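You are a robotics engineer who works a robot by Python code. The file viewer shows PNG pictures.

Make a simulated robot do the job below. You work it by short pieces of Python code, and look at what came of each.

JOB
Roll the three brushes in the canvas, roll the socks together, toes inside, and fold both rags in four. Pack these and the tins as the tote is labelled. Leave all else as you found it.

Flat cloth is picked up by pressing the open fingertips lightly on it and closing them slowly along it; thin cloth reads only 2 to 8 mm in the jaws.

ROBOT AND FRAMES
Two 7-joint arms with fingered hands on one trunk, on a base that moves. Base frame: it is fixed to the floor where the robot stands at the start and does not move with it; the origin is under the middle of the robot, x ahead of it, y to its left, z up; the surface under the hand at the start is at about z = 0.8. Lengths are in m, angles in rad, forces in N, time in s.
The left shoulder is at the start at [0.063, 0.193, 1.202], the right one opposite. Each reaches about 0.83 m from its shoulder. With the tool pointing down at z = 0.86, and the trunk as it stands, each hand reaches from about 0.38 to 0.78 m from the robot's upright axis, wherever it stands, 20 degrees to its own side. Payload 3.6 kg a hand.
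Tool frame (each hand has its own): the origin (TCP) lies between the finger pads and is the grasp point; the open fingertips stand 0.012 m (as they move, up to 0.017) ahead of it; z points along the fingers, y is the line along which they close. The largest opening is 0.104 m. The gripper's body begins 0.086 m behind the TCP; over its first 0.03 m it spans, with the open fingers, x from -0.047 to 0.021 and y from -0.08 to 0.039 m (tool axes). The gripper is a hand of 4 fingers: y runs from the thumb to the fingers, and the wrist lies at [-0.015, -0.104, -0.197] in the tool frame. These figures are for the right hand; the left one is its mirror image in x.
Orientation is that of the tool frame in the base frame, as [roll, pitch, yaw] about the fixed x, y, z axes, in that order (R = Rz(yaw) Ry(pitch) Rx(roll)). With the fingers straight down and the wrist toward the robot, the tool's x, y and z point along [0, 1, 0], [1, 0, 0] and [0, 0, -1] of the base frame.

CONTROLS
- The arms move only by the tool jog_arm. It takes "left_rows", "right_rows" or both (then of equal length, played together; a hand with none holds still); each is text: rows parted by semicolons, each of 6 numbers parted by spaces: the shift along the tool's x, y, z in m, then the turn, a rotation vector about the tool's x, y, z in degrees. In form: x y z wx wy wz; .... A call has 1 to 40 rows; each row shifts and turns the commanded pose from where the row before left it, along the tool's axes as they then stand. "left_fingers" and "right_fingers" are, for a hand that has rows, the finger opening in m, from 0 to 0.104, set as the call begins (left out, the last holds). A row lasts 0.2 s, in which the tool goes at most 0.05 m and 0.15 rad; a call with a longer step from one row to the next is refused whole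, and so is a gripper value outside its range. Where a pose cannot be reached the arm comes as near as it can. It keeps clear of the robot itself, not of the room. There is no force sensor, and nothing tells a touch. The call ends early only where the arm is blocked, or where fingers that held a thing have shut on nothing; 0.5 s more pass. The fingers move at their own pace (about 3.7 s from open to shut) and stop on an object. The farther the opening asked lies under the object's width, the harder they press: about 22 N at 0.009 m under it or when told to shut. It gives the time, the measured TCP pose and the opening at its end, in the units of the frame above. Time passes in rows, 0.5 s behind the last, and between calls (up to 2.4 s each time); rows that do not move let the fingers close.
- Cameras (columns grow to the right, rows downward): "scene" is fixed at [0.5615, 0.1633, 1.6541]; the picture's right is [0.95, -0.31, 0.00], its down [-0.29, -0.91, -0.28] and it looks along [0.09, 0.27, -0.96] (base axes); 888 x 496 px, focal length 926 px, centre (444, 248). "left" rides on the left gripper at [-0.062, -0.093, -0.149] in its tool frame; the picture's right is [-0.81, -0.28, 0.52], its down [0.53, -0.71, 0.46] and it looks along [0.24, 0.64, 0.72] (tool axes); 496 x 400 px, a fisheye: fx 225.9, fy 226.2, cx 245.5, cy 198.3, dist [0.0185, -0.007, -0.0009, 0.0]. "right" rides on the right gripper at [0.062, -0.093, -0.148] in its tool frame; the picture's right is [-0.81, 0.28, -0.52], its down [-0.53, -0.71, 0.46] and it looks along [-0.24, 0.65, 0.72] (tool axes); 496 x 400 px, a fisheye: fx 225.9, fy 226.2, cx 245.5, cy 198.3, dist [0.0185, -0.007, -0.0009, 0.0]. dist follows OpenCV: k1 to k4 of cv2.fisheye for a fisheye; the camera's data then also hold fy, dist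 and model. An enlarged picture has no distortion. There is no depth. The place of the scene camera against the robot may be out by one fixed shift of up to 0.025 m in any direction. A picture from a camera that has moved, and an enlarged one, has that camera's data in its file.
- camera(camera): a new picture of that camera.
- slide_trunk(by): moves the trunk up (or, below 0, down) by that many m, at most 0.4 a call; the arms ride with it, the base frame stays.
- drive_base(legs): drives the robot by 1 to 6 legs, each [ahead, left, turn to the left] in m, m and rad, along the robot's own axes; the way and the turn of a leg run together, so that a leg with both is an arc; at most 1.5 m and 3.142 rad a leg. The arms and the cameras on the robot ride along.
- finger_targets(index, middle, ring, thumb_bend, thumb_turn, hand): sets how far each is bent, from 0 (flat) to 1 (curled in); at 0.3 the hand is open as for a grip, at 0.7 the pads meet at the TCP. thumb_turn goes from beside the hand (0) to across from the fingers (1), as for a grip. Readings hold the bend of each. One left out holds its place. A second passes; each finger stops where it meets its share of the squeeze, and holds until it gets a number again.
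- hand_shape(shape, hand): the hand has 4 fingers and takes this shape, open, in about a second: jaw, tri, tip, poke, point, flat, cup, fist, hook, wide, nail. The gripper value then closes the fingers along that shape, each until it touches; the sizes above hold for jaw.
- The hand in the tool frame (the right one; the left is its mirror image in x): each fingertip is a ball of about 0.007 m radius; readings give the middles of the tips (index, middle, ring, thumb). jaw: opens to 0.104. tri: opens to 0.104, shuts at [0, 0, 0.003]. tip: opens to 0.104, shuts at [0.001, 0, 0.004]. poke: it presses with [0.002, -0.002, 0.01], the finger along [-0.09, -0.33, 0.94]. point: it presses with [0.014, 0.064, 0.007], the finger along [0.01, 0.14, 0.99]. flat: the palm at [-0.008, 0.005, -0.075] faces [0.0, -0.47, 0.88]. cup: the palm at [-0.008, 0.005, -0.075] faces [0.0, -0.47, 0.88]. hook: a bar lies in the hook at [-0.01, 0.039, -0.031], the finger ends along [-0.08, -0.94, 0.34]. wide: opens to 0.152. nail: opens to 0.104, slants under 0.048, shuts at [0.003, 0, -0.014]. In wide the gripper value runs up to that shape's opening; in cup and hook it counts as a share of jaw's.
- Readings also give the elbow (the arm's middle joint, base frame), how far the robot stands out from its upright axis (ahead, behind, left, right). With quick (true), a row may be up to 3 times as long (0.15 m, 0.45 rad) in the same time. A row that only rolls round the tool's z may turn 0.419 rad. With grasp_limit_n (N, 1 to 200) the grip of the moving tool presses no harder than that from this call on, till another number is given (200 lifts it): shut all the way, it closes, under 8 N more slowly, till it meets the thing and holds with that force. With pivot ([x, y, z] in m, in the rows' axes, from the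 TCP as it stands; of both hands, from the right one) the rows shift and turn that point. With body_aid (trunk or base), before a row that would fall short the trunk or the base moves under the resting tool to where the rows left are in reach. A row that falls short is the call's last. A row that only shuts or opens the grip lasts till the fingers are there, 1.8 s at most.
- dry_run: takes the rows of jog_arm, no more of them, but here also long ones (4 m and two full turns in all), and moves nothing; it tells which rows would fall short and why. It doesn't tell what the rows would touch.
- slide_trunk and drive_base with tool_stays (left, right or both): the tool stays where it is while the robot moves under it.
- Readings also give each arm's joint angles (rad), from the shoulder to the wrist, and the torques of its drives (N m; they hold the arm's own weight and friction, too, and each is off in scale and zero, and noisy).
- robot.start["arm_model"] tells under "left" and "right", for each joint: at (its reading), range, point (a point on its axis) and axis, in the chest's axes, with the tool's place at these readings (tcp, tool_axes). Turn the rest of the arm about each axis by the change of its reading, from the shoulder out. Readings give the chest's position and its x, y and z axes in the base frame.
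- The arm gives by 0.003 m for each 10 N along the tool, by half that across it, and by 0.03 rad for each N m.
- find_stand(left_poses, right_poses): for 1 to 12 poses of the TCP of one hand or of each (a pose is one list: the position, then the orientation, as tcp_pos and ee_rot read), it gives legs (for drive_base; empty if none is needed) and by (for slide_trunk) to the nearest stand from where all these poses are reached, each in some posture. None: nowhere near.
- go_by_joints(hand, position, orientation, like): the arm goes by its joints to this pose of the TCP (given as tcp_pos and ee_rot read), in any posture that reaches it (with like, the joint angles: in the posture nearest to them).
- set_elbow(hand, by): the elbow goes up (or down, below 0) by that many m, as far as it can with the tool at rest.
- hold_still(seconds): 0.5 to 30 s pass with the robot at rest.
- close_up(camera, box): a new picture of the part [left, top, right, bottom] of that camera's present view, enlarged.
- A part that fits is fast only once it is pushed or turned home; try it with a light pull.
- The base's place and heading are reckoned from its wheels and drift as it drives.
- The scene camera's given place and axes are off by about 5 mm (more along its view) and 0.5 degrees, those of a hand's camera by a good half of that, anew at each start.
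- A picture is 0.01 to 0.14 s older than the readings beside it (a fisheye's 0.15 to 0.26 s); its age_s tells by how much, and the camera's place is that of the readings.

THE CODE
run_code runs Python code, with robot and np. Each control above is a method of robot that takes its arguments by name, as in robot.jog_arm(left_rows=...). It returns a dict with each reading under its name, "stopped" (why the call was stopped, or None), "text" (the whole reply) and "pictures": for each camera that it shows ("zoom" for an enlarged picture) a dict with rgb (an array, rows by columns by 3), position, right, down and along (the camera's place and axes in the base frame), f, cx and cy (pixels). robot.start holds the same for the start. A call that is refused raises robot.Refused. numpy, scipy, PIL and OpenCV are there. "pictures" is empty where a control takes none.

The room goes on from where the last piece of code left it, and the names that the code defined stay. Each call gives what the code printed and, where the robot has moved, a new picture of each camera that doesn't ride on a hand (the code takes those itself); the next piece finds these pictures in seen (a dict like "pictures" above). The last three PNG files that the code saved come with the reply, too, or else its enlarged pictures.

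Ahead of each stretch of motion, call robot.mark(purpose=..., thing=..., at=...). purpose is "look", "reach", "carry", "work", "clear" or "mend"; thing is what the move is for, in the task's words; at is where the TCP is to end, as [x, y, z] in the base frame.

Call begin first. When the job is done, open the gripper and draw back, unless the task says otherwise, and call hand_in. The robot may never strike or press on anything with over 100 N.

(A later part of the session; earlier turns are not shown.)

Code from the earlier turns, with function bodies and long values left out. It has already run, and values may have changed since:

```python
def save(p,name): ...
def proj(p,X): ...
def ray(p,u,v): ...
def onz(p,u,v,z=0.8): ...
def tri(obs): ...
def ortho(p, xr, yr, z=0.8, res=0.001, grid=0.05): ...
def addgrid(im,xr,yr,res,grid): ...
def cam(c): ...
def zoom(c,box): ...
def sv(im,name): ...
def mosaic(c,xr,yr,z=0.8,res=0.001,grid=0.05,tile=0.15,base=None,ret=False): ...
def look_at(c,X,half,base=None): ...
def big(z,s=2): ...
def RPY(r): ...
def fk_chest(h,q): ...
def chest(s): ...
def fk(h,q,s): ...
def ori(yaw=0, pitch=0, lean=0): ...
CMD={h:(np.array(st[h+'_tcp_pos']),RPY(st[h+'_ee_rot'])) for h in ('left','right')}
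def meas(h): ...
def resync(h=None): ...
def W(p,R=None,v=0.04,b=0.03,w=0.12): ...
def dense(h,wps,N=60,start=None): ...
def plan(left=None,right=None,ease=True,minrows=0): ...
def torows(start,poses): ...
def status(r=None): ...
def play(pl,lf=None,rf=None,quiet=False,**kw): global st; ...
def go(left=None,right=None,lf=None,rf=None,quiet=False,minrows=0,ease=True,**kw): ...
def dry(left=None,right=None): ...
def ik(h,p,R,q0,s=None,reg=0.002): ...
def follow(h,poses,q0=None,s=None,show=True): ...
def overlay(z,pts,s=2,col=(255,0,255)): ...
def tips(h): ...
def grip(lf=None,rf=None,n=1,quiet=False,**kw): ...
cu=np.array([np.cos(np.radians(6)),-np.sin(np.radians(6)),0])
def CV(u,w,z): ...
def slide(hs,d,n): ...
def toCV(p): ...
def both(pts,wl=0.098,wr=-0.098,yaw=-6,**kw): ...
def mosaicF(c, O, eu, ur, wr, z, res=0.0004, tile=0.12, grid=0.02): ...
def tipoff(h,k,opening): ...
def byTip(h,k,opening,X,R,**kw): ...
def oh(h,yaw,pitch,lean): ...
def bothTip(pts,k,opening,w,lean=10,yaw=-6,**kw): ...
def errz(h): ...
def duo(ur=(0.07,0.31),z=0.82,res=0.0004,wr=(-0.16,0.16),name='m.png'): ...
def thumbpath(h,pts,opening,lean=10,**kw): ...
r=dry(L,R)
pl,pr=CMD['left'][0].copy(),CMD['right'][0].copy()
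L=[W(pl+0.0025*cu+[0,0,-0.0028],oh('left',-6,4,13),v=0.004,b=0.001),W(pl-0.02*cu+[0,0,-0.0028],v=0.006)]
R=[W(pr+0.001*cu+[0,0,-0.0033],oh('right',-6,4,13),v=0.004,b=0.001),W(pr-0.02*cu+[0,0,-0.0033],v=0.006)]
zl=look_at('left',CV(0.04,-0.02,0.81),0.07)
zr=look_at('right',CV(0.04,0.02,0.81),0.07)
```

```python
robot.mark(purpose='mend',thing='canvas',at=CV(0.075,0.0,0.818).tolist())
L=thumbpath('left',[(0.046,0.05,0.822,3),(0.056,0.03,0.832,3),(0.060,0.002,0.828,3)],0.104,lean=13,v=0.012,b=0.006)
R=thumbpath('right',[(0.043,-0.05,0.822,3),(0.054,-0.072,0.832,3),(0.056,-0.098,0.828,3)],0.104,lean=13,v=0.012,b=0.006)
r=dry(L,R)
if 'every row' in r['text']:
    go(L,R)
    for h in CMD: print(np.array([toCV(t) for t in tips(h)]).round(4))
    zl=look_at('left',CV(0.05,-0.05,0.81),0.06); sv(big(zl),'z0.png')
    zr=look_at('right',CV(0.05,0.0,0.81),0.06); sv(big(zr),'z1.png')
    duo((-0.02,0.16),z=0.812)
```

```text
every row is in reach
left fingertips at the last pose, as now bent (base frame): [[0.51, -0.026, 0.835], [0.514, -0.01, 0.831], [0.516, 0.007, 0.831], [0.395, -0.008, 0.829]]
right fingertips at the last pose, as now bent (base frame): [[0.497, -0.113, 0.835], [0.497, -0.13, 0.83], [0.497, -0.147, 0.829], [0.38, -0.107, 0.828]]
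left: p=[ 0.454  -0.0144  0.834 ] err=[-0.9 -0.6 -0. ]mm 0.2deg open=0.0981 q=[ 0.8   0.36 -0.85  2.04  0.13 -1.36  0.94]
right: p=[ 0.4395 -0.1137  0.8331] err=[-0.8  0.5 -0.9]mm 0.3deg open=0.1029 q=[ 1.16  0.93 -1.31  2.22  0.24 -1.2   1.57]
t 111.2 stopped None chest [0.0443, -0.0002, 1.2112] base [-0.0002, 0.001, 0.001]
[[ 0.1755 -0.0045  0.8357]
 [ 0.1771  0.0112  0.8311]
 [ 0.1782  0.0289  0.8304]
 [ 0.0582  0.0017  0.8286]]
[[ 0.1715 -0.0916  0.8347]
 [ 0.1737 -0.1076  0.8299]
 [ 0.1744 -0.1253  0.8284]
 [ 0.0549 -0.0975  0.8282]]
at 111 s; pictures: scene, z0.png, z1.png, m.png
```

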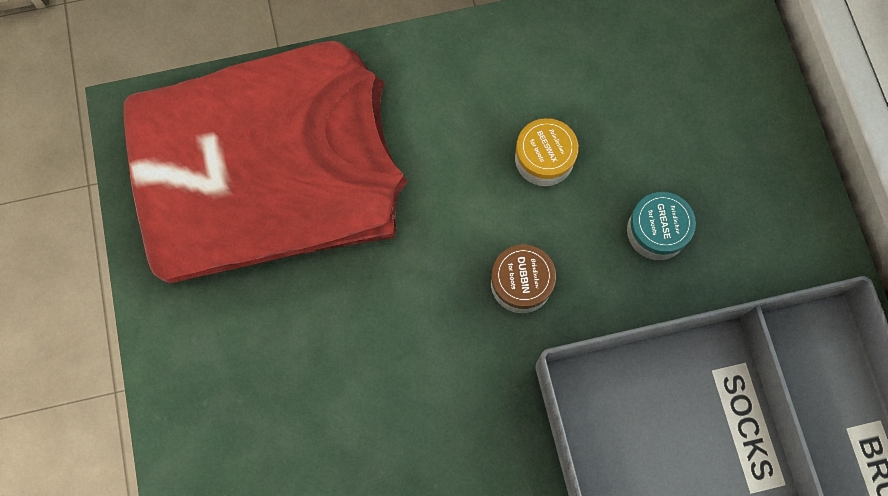

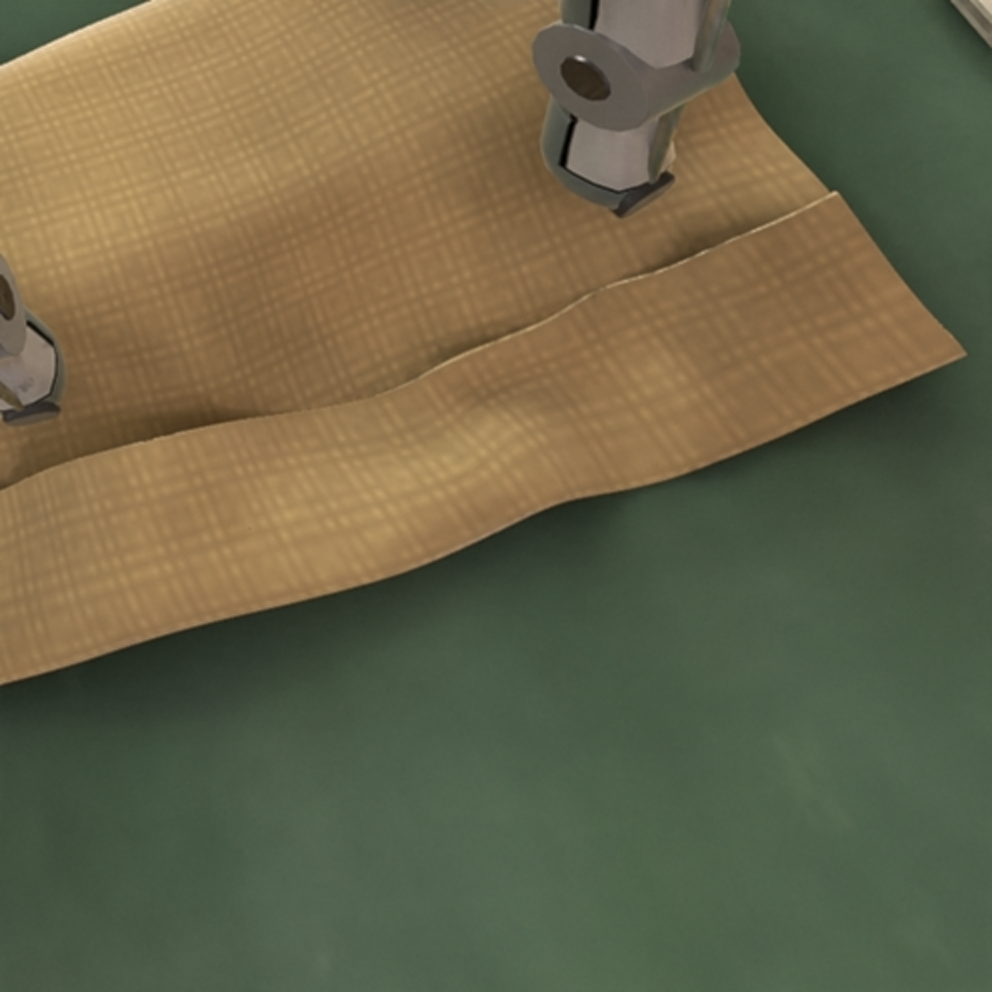

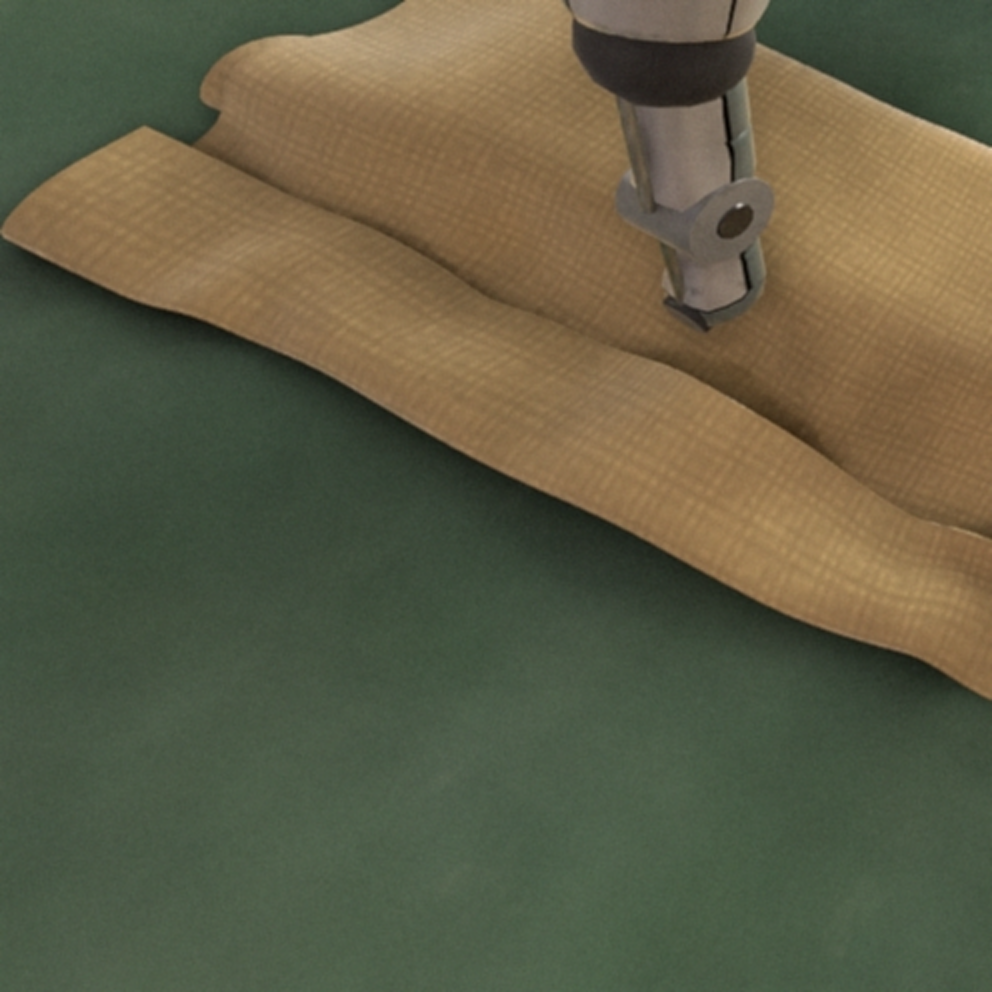

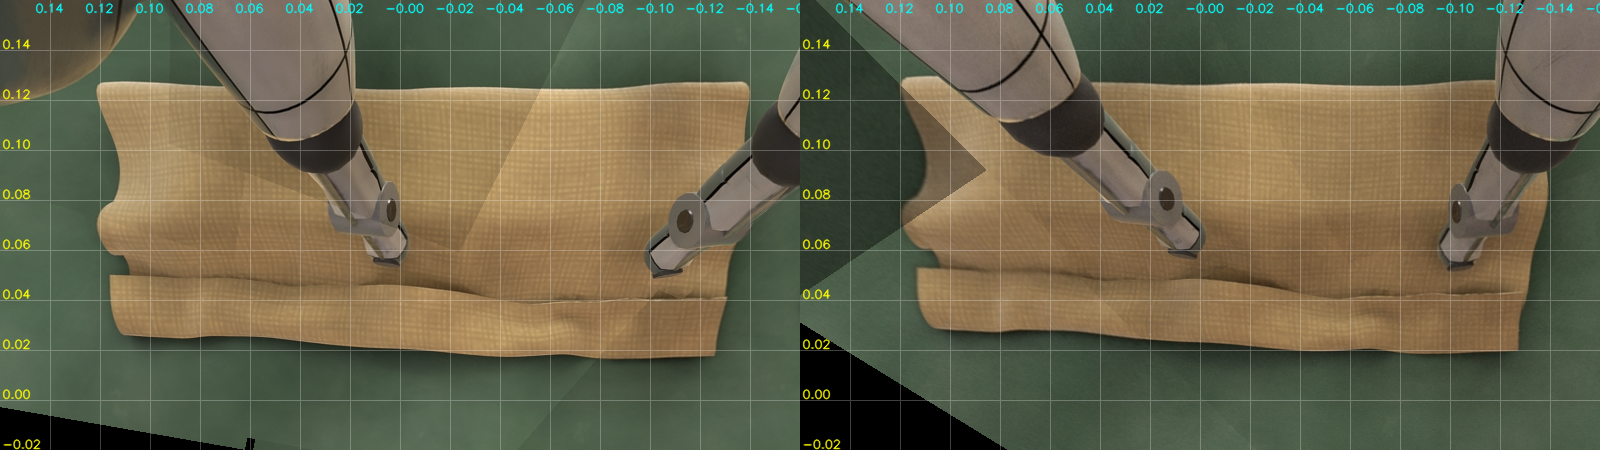

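```python
L=thumbpath('left',[(0.060,-0.002,0.8092,4.5),(0.040,-0.002,0.8092,4.5),(0.030,-0.002,0.812,4.5)],0.104,lean=13,v=0.007,b=0.003)
R=thumbpath('right',[(0.056,-0.102,0.8098,4.5),(0.036,-0.102,0.8098,4.5),(0.026,-0.102,0.8125,4.5)],0.104,lean=13,v=0.007,b=0.003)
go(L,R)
for h in CMD: print(np.array([toCV(t) for t in tips(h)]).round(4))
zl=look_at('left',CV(0.05,-0.05,0.81),0.07); sv(big(zl),'z0.png')
zr=look_at('right',CV(0.05,-0.01,0.81),0.07); sv(big(zr),'z1.png')
```

```text
left: p=[ 0.4238 -0.0149  0.8194] err=[-0.7 -0.3 -0.2]mm 0.3deg open=0.0981 q=[ 0.7   0.39 -0.88  2.1   0.03 -1.32  0.97]
right: p=[ 0.4095 -0.1145  0.8192] err=[-0.4  0.5 -0.9]mm 0.1deg open=0.1029 q=[ 1.08  0.95 -1.35  2.28  0.09 -1.22  1.64]
t 113.3 stopped None chest [0.0444, 0.0, 1.2108] base [-0.0002, 0.001, 0.001]
[[ 0.1455 -0.0081  0.8225]
 [ 0.1472  0.0075  0.8178]
 [ 0.1483  0.0252  0.8172]
 [ 0.0289 -0.0026  0.8135]]
[[ 0.1417 -0.0955  0.8221]
 [ 0.144  -0.1116  0.8176]
 [ 0.1447 -0.1293  0.8161]
 [ 0.0253 -0.1015  0.8129]]
at 113 s; pictures: scene, z0.png, z1.png
```

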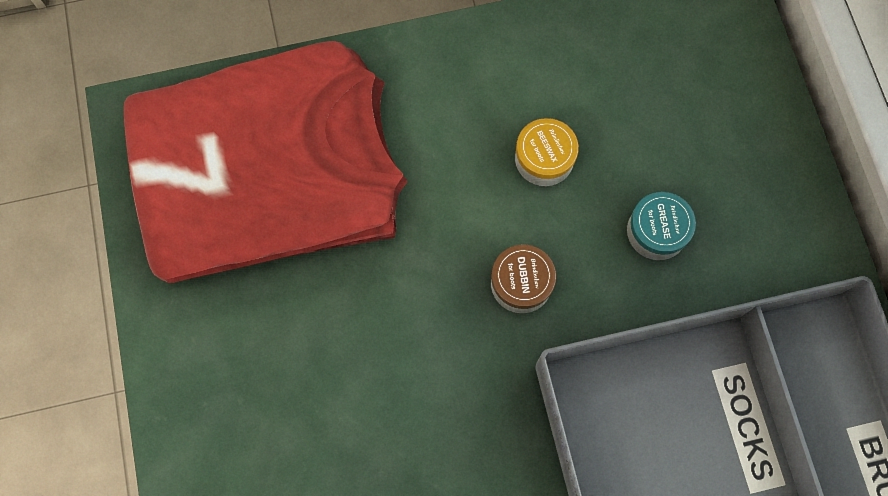

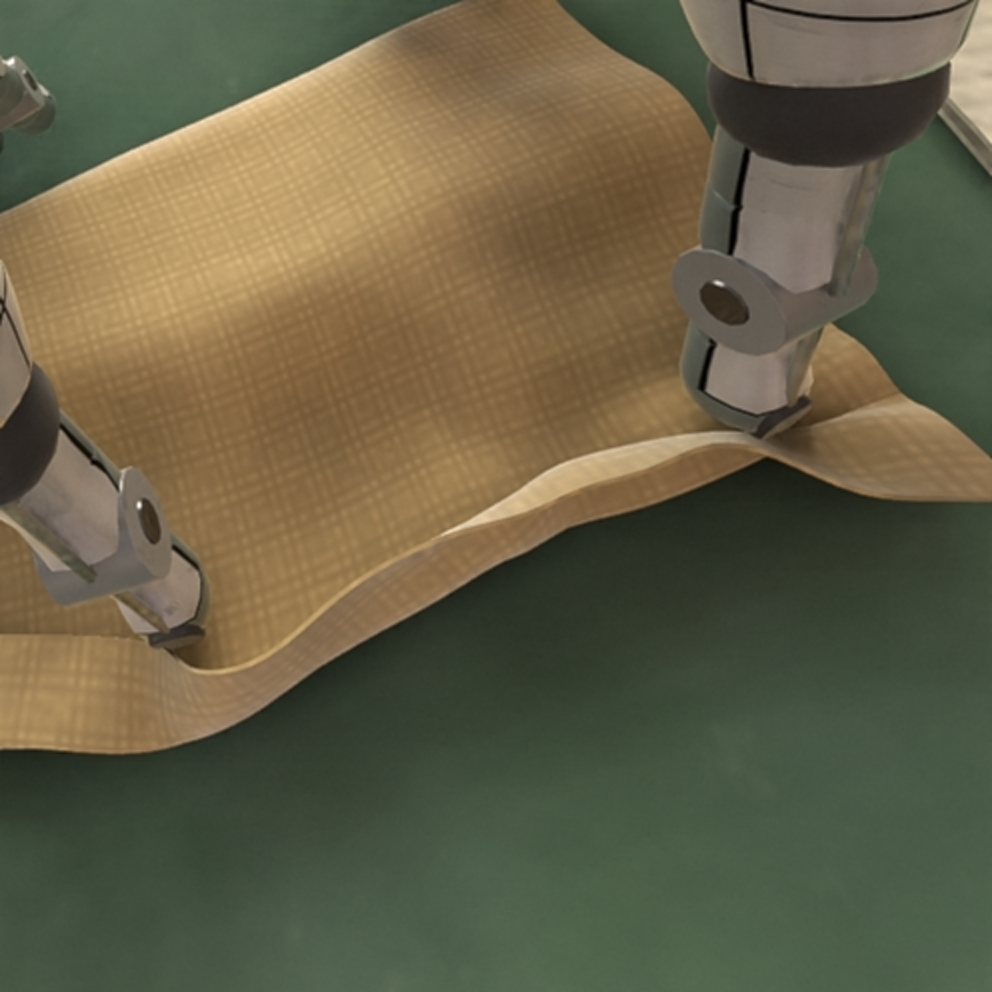

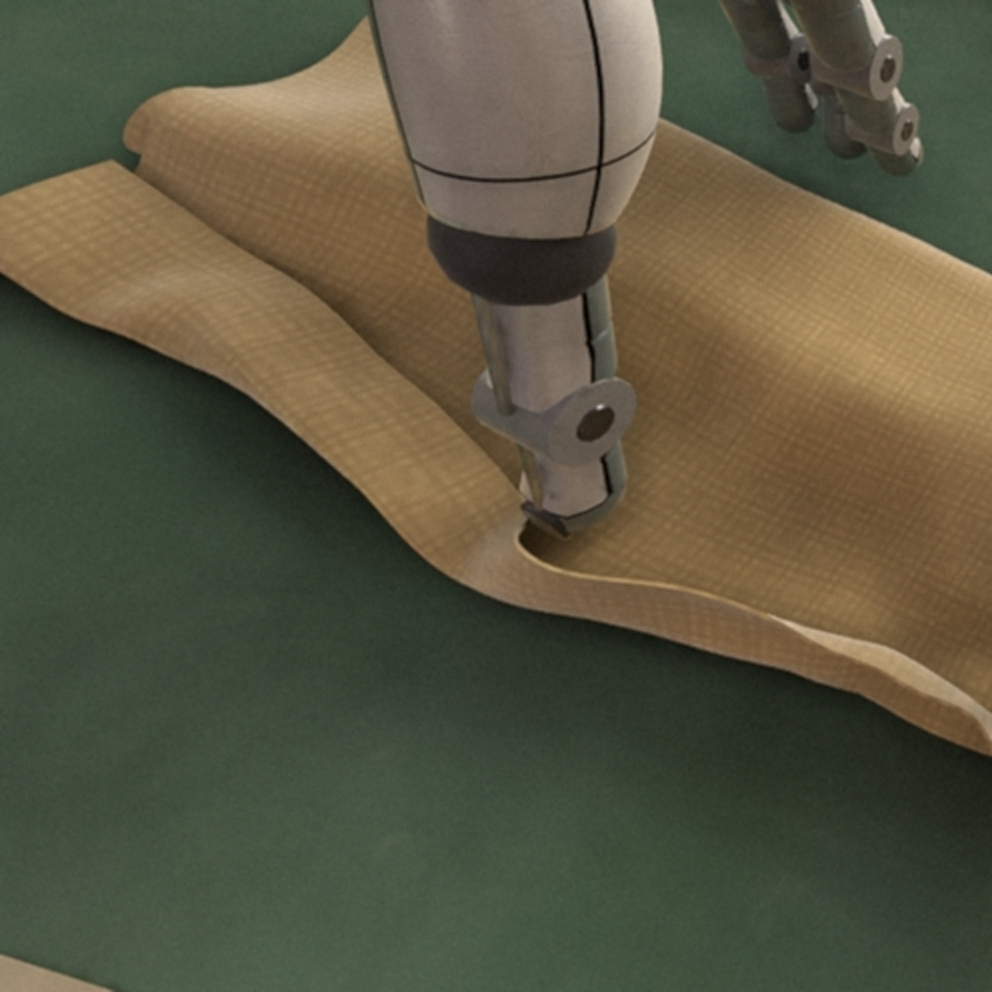

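```python
L=thumbpath('left',[(0.024,-0.002,0.8115,14),(0.012,0.004,0.8105,15),(0.017,0.045,0.8105,15)],0.104,lean=13,v=0.009,b=0.006)
R=thumbpath('right',[(0.019,-0.102,0.812,14),(0.007,-0.098,0.8105,15),(0.007,-0.06,0.8105,15)],0.104,lean=13,v=0.009,b=0.006)
r=dry(L,R)
if 'every row' in r['text']:
    go(L,R)
    for h in CMD: print(np.array([toCV(t) for t in tips(h)]).round(4))
    zl=look_at('left',CV(0.04,-0.02,0.81),0.08); sv(big(zl),'z0.png')
    zr=look_at('right',CV(0.04,0.02,0.81),0.08); sv(big(zr),'z1.png')
```

```text
every row is in reach
left fingertips at the last pose, as now bent (base frame): [[0.468, 0.021, 0.842], [0.473, 0.037, 0.838], [0.474, 0.054, 0.838], [0.356, 0.039, 0.812]]
right fingertips at the last pose, as now bent (base frame): [[0.448, -0.07, 0.841], [0.45, -0.086, 0.837], [0.449, -0.103, 0.836], [0.335, -0.064, 0.811]]
left: p=[0.4134 0.0332 0.8287] err=[-0.7 -0.5 -0. ]mm 0.3deg open=0.0981 q=[ 0.56  0.59 -0.85  2.24 -0.13 -1.12  1.06]
right: p=[ 0.3923 -0.0703  0.8281] err=[-0.7  0.7 -0.6]mm 0.2deg open=0.1029 q=[ 0.97  0.81 -1.42  2.33 -0.28 -1.4   1.68]
t 115.5 stopped None chest [0.0444, 0.0, 1.2107] base [-0.0002, 0.001, 0.001]
[[0.1286 0.0386 0.8422]
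 [0.1311 0.0542 0.8379]
 [0.1323 0.0719 0.8374]
 [0.0156 0.0442 0.812 ]]
[[ 0.1184 -0.0533  0.8416]
 [ 0.1215 -0.0694  0.8376]
 [ 0.1225 -0.0871  0.8363]
 [ 0.0058 -0.0594  0.8108]]
at 116 s; pictures: scene, z0.png, z1.png
```

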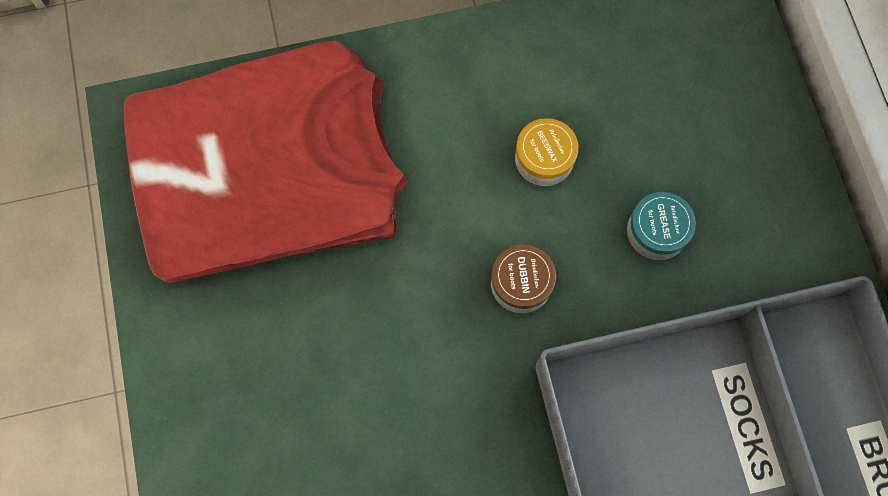

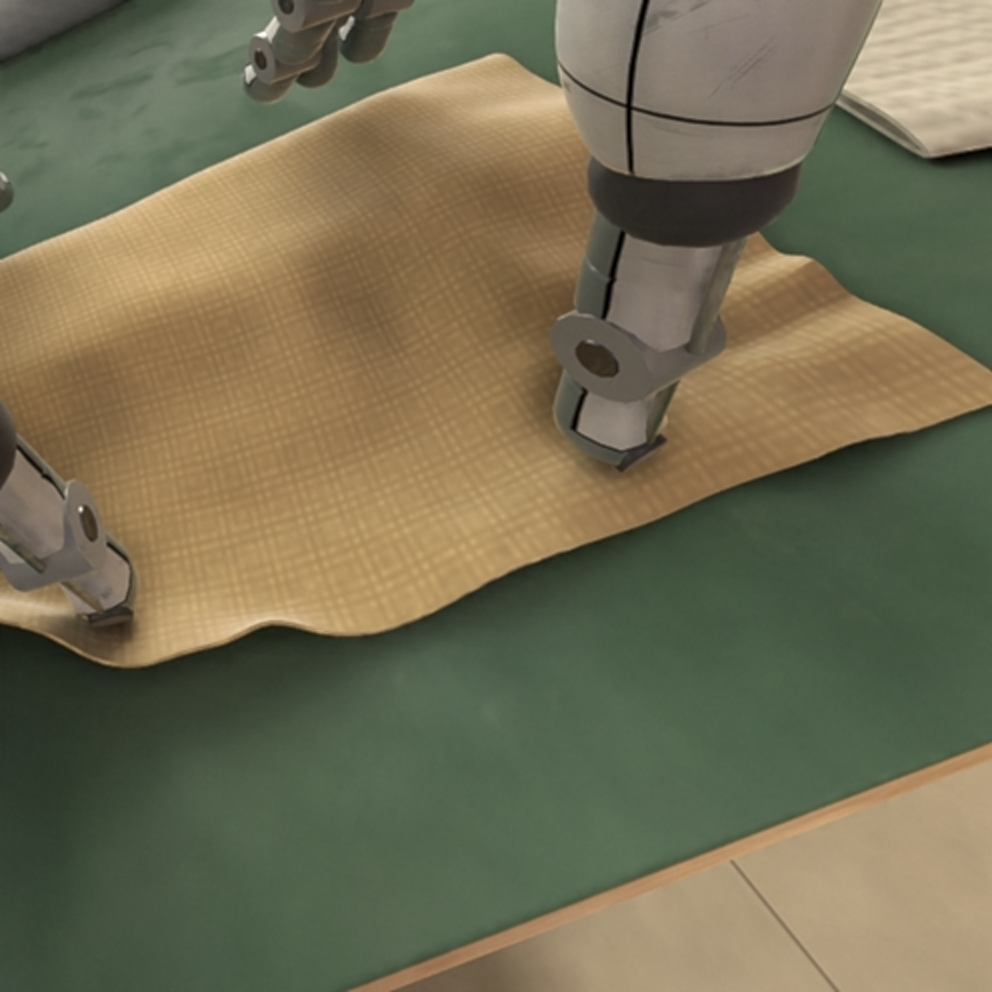

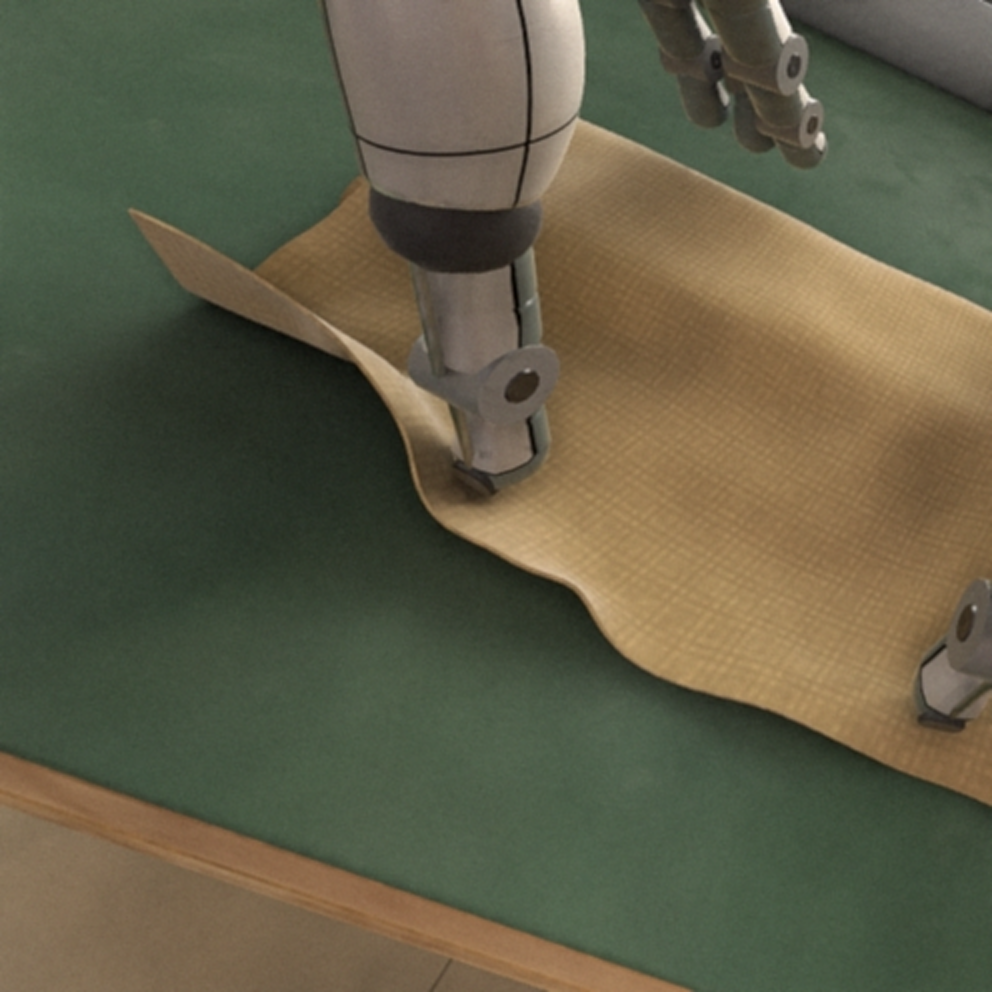

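```python
L=thumbpath('left',[(0.018,0.098,0.8105,15),(0.010,0.104,0.8115,15)],0.104,lean=13,v=0.011,b=0.006)
go(L,quiet=True)
robot.mark(purpose='reach',thing='canvas',at=CV(0.096,0.05,0.8155).tolist())
L=[W(CMD['left'][0]+[0.004,-0.005,0.016],v=0.012,b=0.008),W(CV(0.094,0.052,0.842),oh('left',-6,2,12),v=0.018)]
R=[W(CMD['right'][0]+[0.004,0.0,0.016],v=0.012,b=0.008),W(CV(0.095,-0.055,0.842),oh('right',-6,2,12),v=0.018)]
go(L,R,lf=0.08,rf=0.08)
duo((-0.03,0.16),z=0.812)
zr=look_at('right',CV(0.07,0.02,0.81),0.08); sv(big(zr),'z1.png')
```

```text
left: p=[0.434  0.0375 0.8415] err=[-0.9 -0.4 -0.5]mm 0.3deg open=0.0827 q=[ 0.79  0.55 -0.83  2.18  0.24 -1.36  0.98]
right: p=[ 0.4234 -0.0673  0.8416] err=[-1.3  1.3 -0.4]mm 0.3deg open=0.0792 q=[ 1.12  0.77 -1.27  2.25  0.21 -1.4   1.54]
t 118.9 stopped None chest [0.0443, 0.0, 1.2107] base [-0.0002, 0.001, 0.001]
at 119 s; pictures: scene, m.png, z1.png
```

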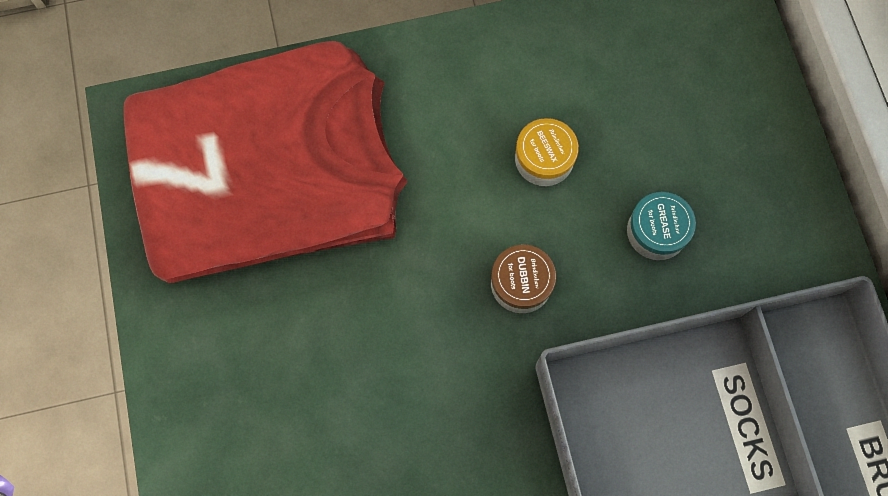

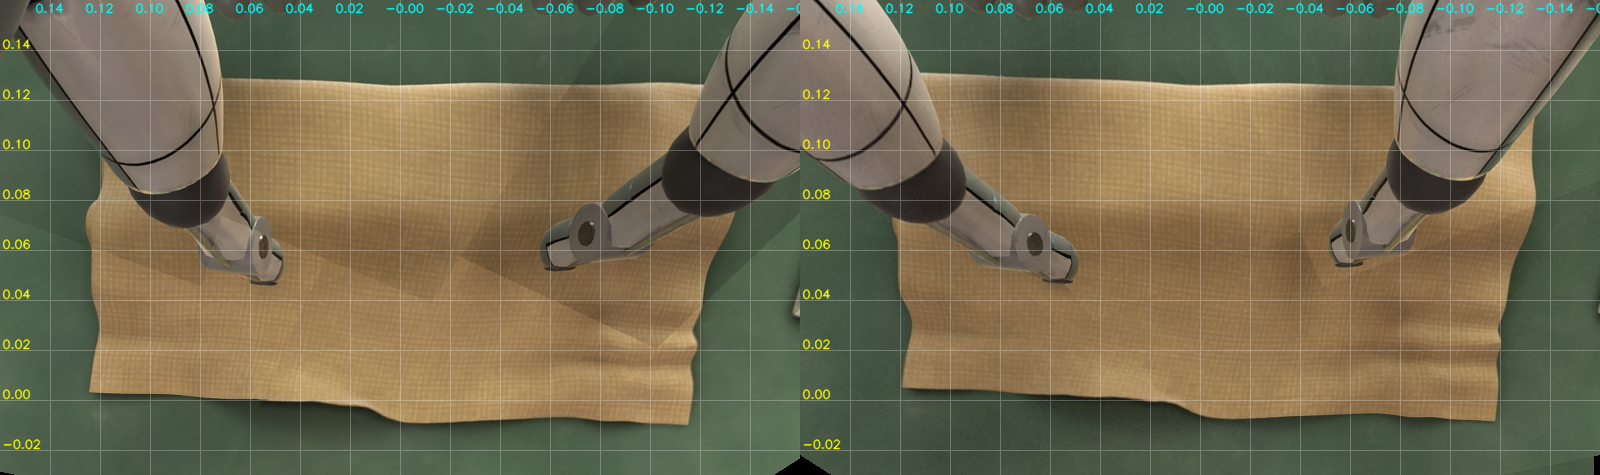

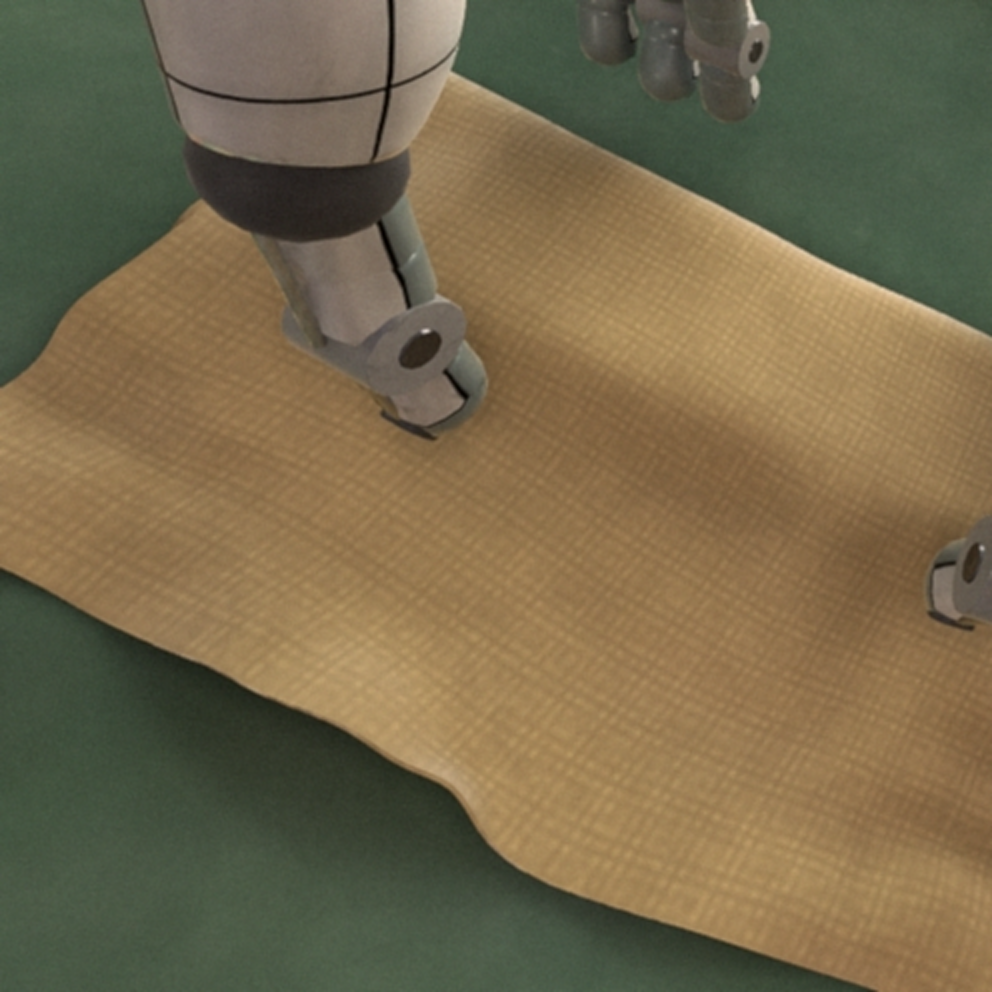

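```python
L=[W(CV(0.0965,0.052,0.8162),oh('left',-6,2,12),v=0.01)]
R=[W(CV(0.0975,-0.055,0.8162),oh('right',-6,2,12),v=0.01)]
go(L,R,quiet=True)
robot.mark(purpose='work',thing='canvas',at=CV(0.096,0.05,0.8162).tolist())
grip(0.02,0.02,n=8,grasp_limit_n=12)
for h in CMD: print(np.array([toCV(t) for t in tips(h)]).round(4))
zl=look_at('left',CV(0.09,-0.02,0.81),0.08); sv(big(zl),'z0.png')
zr=look_at('right',CV(0.09,0.02,0.81),0.08); sv(big(zr),'z1.png')
```

```text
left: p=[0.436  0.0372 0.8161] err=[-1.4 -0.4 -0.1]mm 0.1deg open=0.0389 q=[ 0.77  0.55 -0.86  2.11  0.2  -1.28  0.99]
right: p=[ 0.427  -0.0676  0.8178] err=[-0.2  1.3  1.6]mm 0.4deg open=0.0409 q=[ 1.1   0.76 -1.3   2.19  0.16 -1.34  1.56]
t 123.2 stopped None chest [0.0441, -0.0, 1.2105] base [-0.0002, 0.001, 0.001]
[[0.1205 0.0445 0.814 ]
 [0.1183 0.0609 0.8114]
 [0.1172 0.078  0.8105]
 [0.0632 0.0491 0.8133]]
[[ 0.1208 -0.0451  0.816 ]
 [ 0.1222 -0.0647  0.8122]
 [ 0.1221 -0.0805  0.8128]
 [ 0.0636 -0.0533  0.8134]]
at 124 s; pictures: scene, z0.png, z1.png
```

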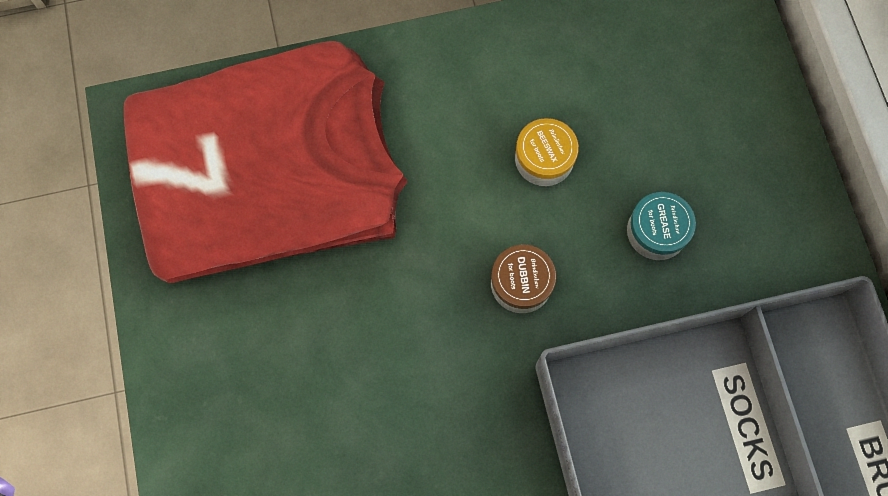

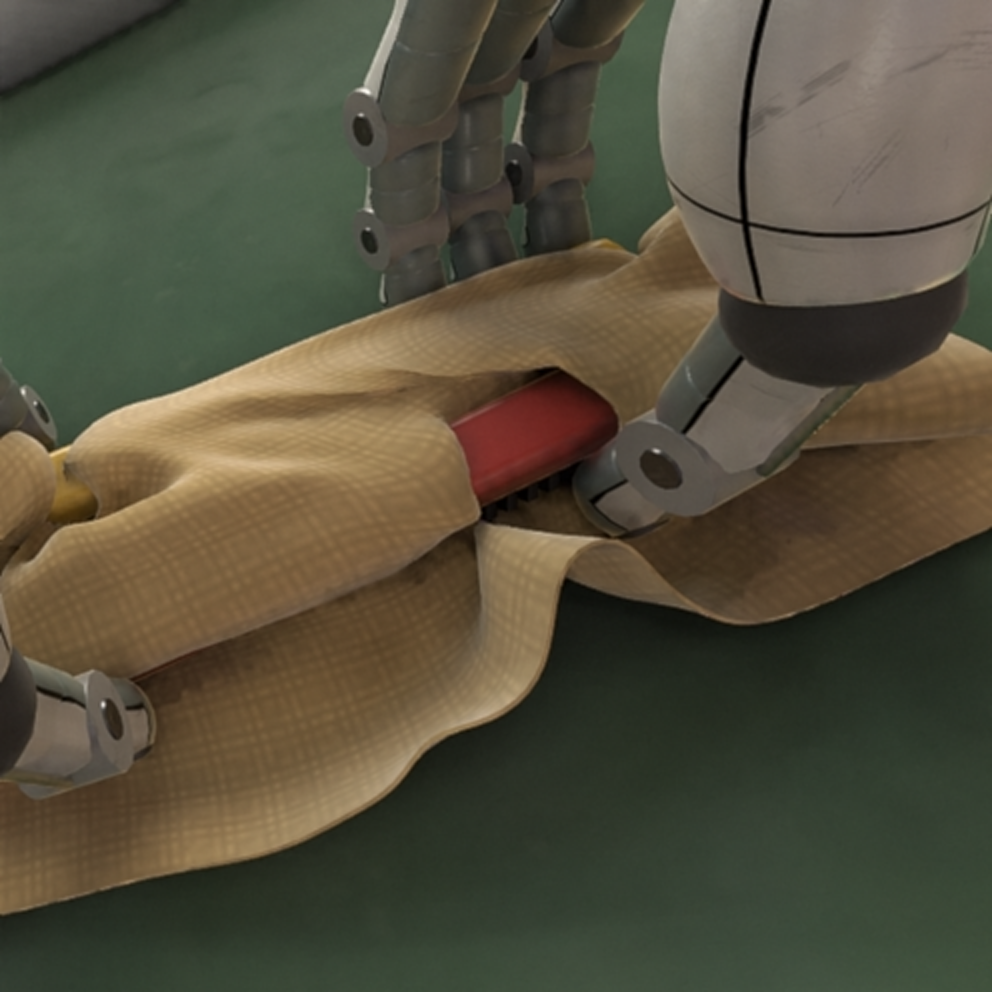

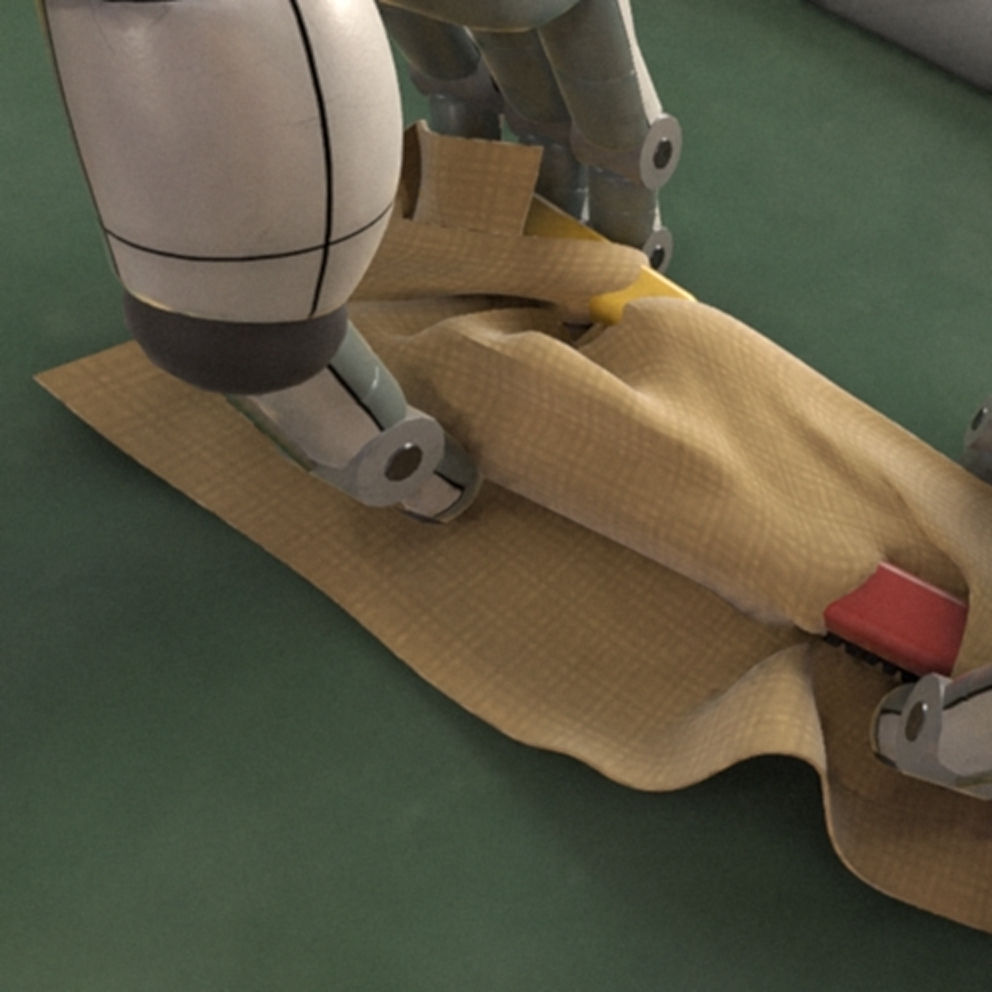

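```python
duo((-0.01,0.16),z=0.82,res=0.0004)
zl=look_at('left',CV(0.09,-0.06,0.82),0.045); sv(big(zl),'z0.png')
zr=look_at('right',CV(0.10,0.06,0.82),0.045); sv(big(zr),'z1.png')
```

```text
at 131 s; pictures: m.png, z0.png, z1.png
```

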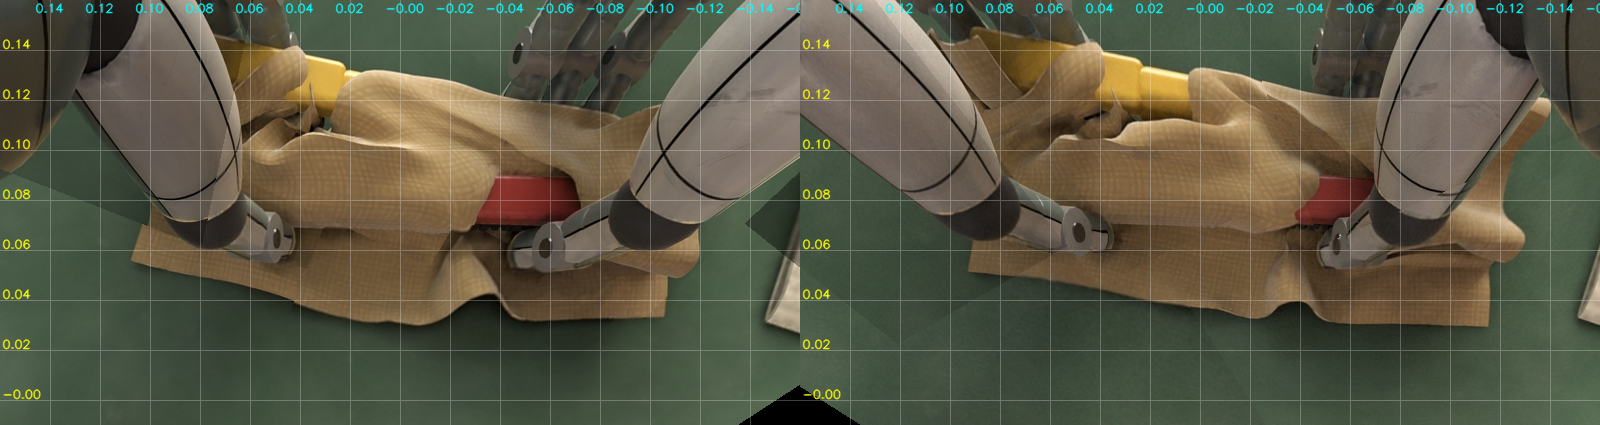

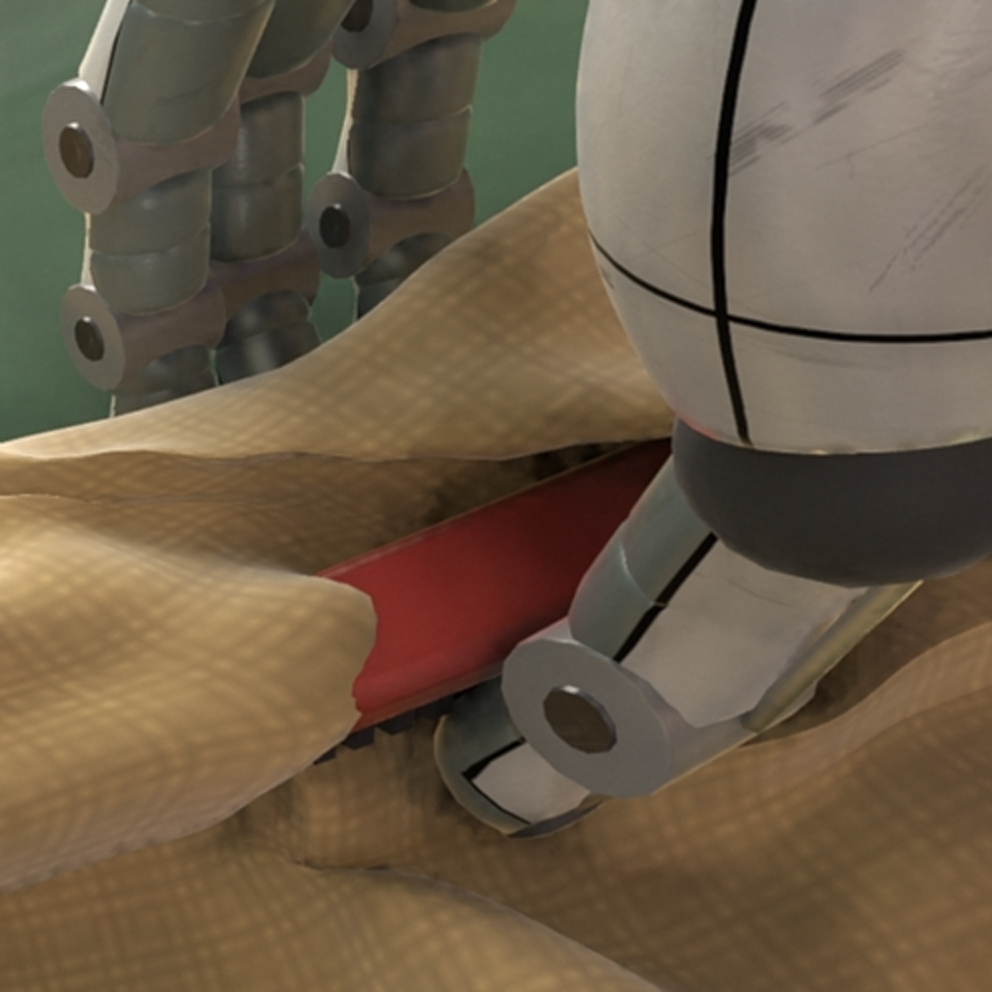

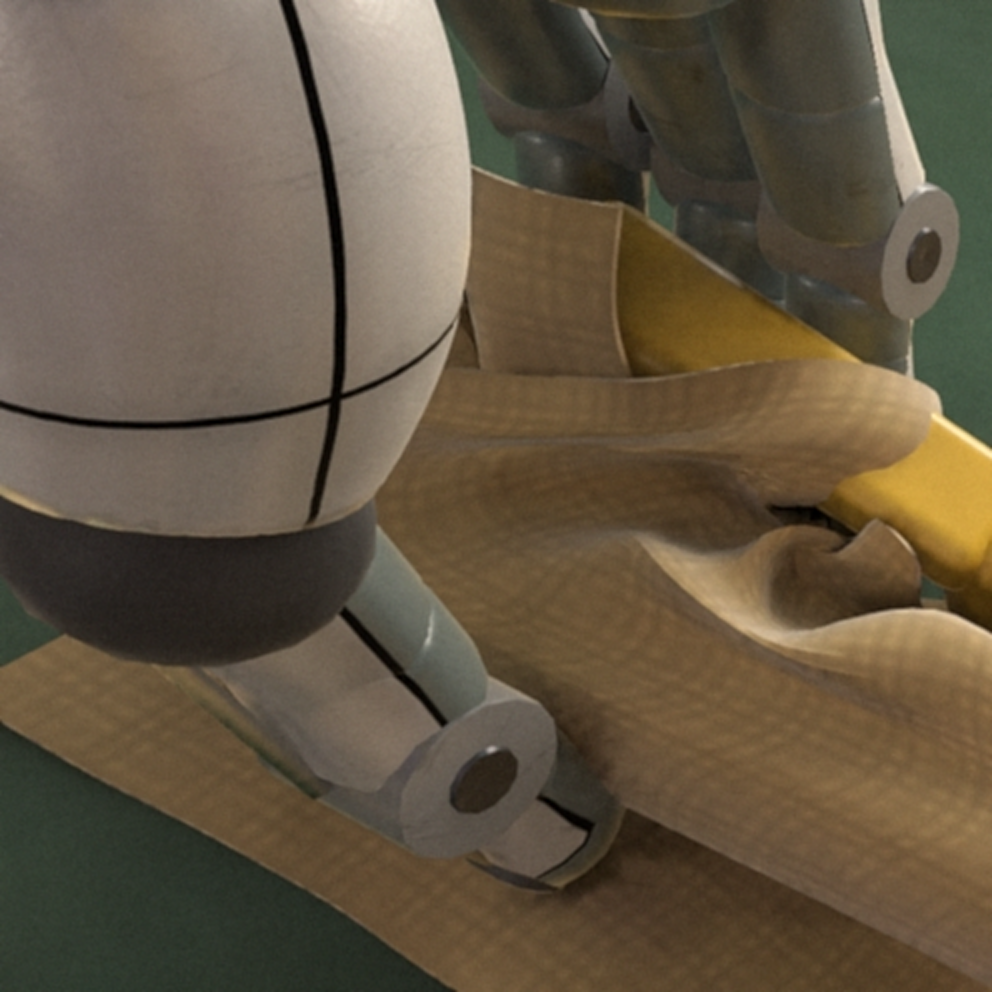

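```python
robot.mark(purpose='mend',thing='canvas',at=CV(0.096,0.06,0.87).tolist())
grip(0.09,0.09,n=7,quiet=True)
go([W(CV(0.096,0.058,0.87),v=0.015)],[W(CV(0.096,-0.061,0.87),v=0.015)])
zl=look_at('left',CV(0.09,-0.01,0.81),0.11); sv(big(zl),'z0.png')
zr=look_at('right',CV(0.09,0.01,0.81),0.11); sv(big(zr),'z1.png')
duo((-0.01,0.18),z=0.82,res=0.0004)
```

```text
left: p=[0.4367 0.0433 0.8693] err=[-0.8 -0.3 -0.7]mm 0.2deg open=0.0903 q=[ 0.84  0.56 -0.8   2.23  0.29 -1.44  0.98]
right: p=[ 0.4244 -0.0737  0.8692] err=[-0.7  1.  -0.8]mm 0.3deg open=0.0903 q=[ 1.18  0.79 -1.25  2.31  0.29 -1.46  1.54]
t 134.8 stopped None chest [0.0446, -0.0, 1.2102] base [-0.0002, 0.001, 0.001]
at 138 s; pictures: scene, z0.png, z1.png, m.png
```

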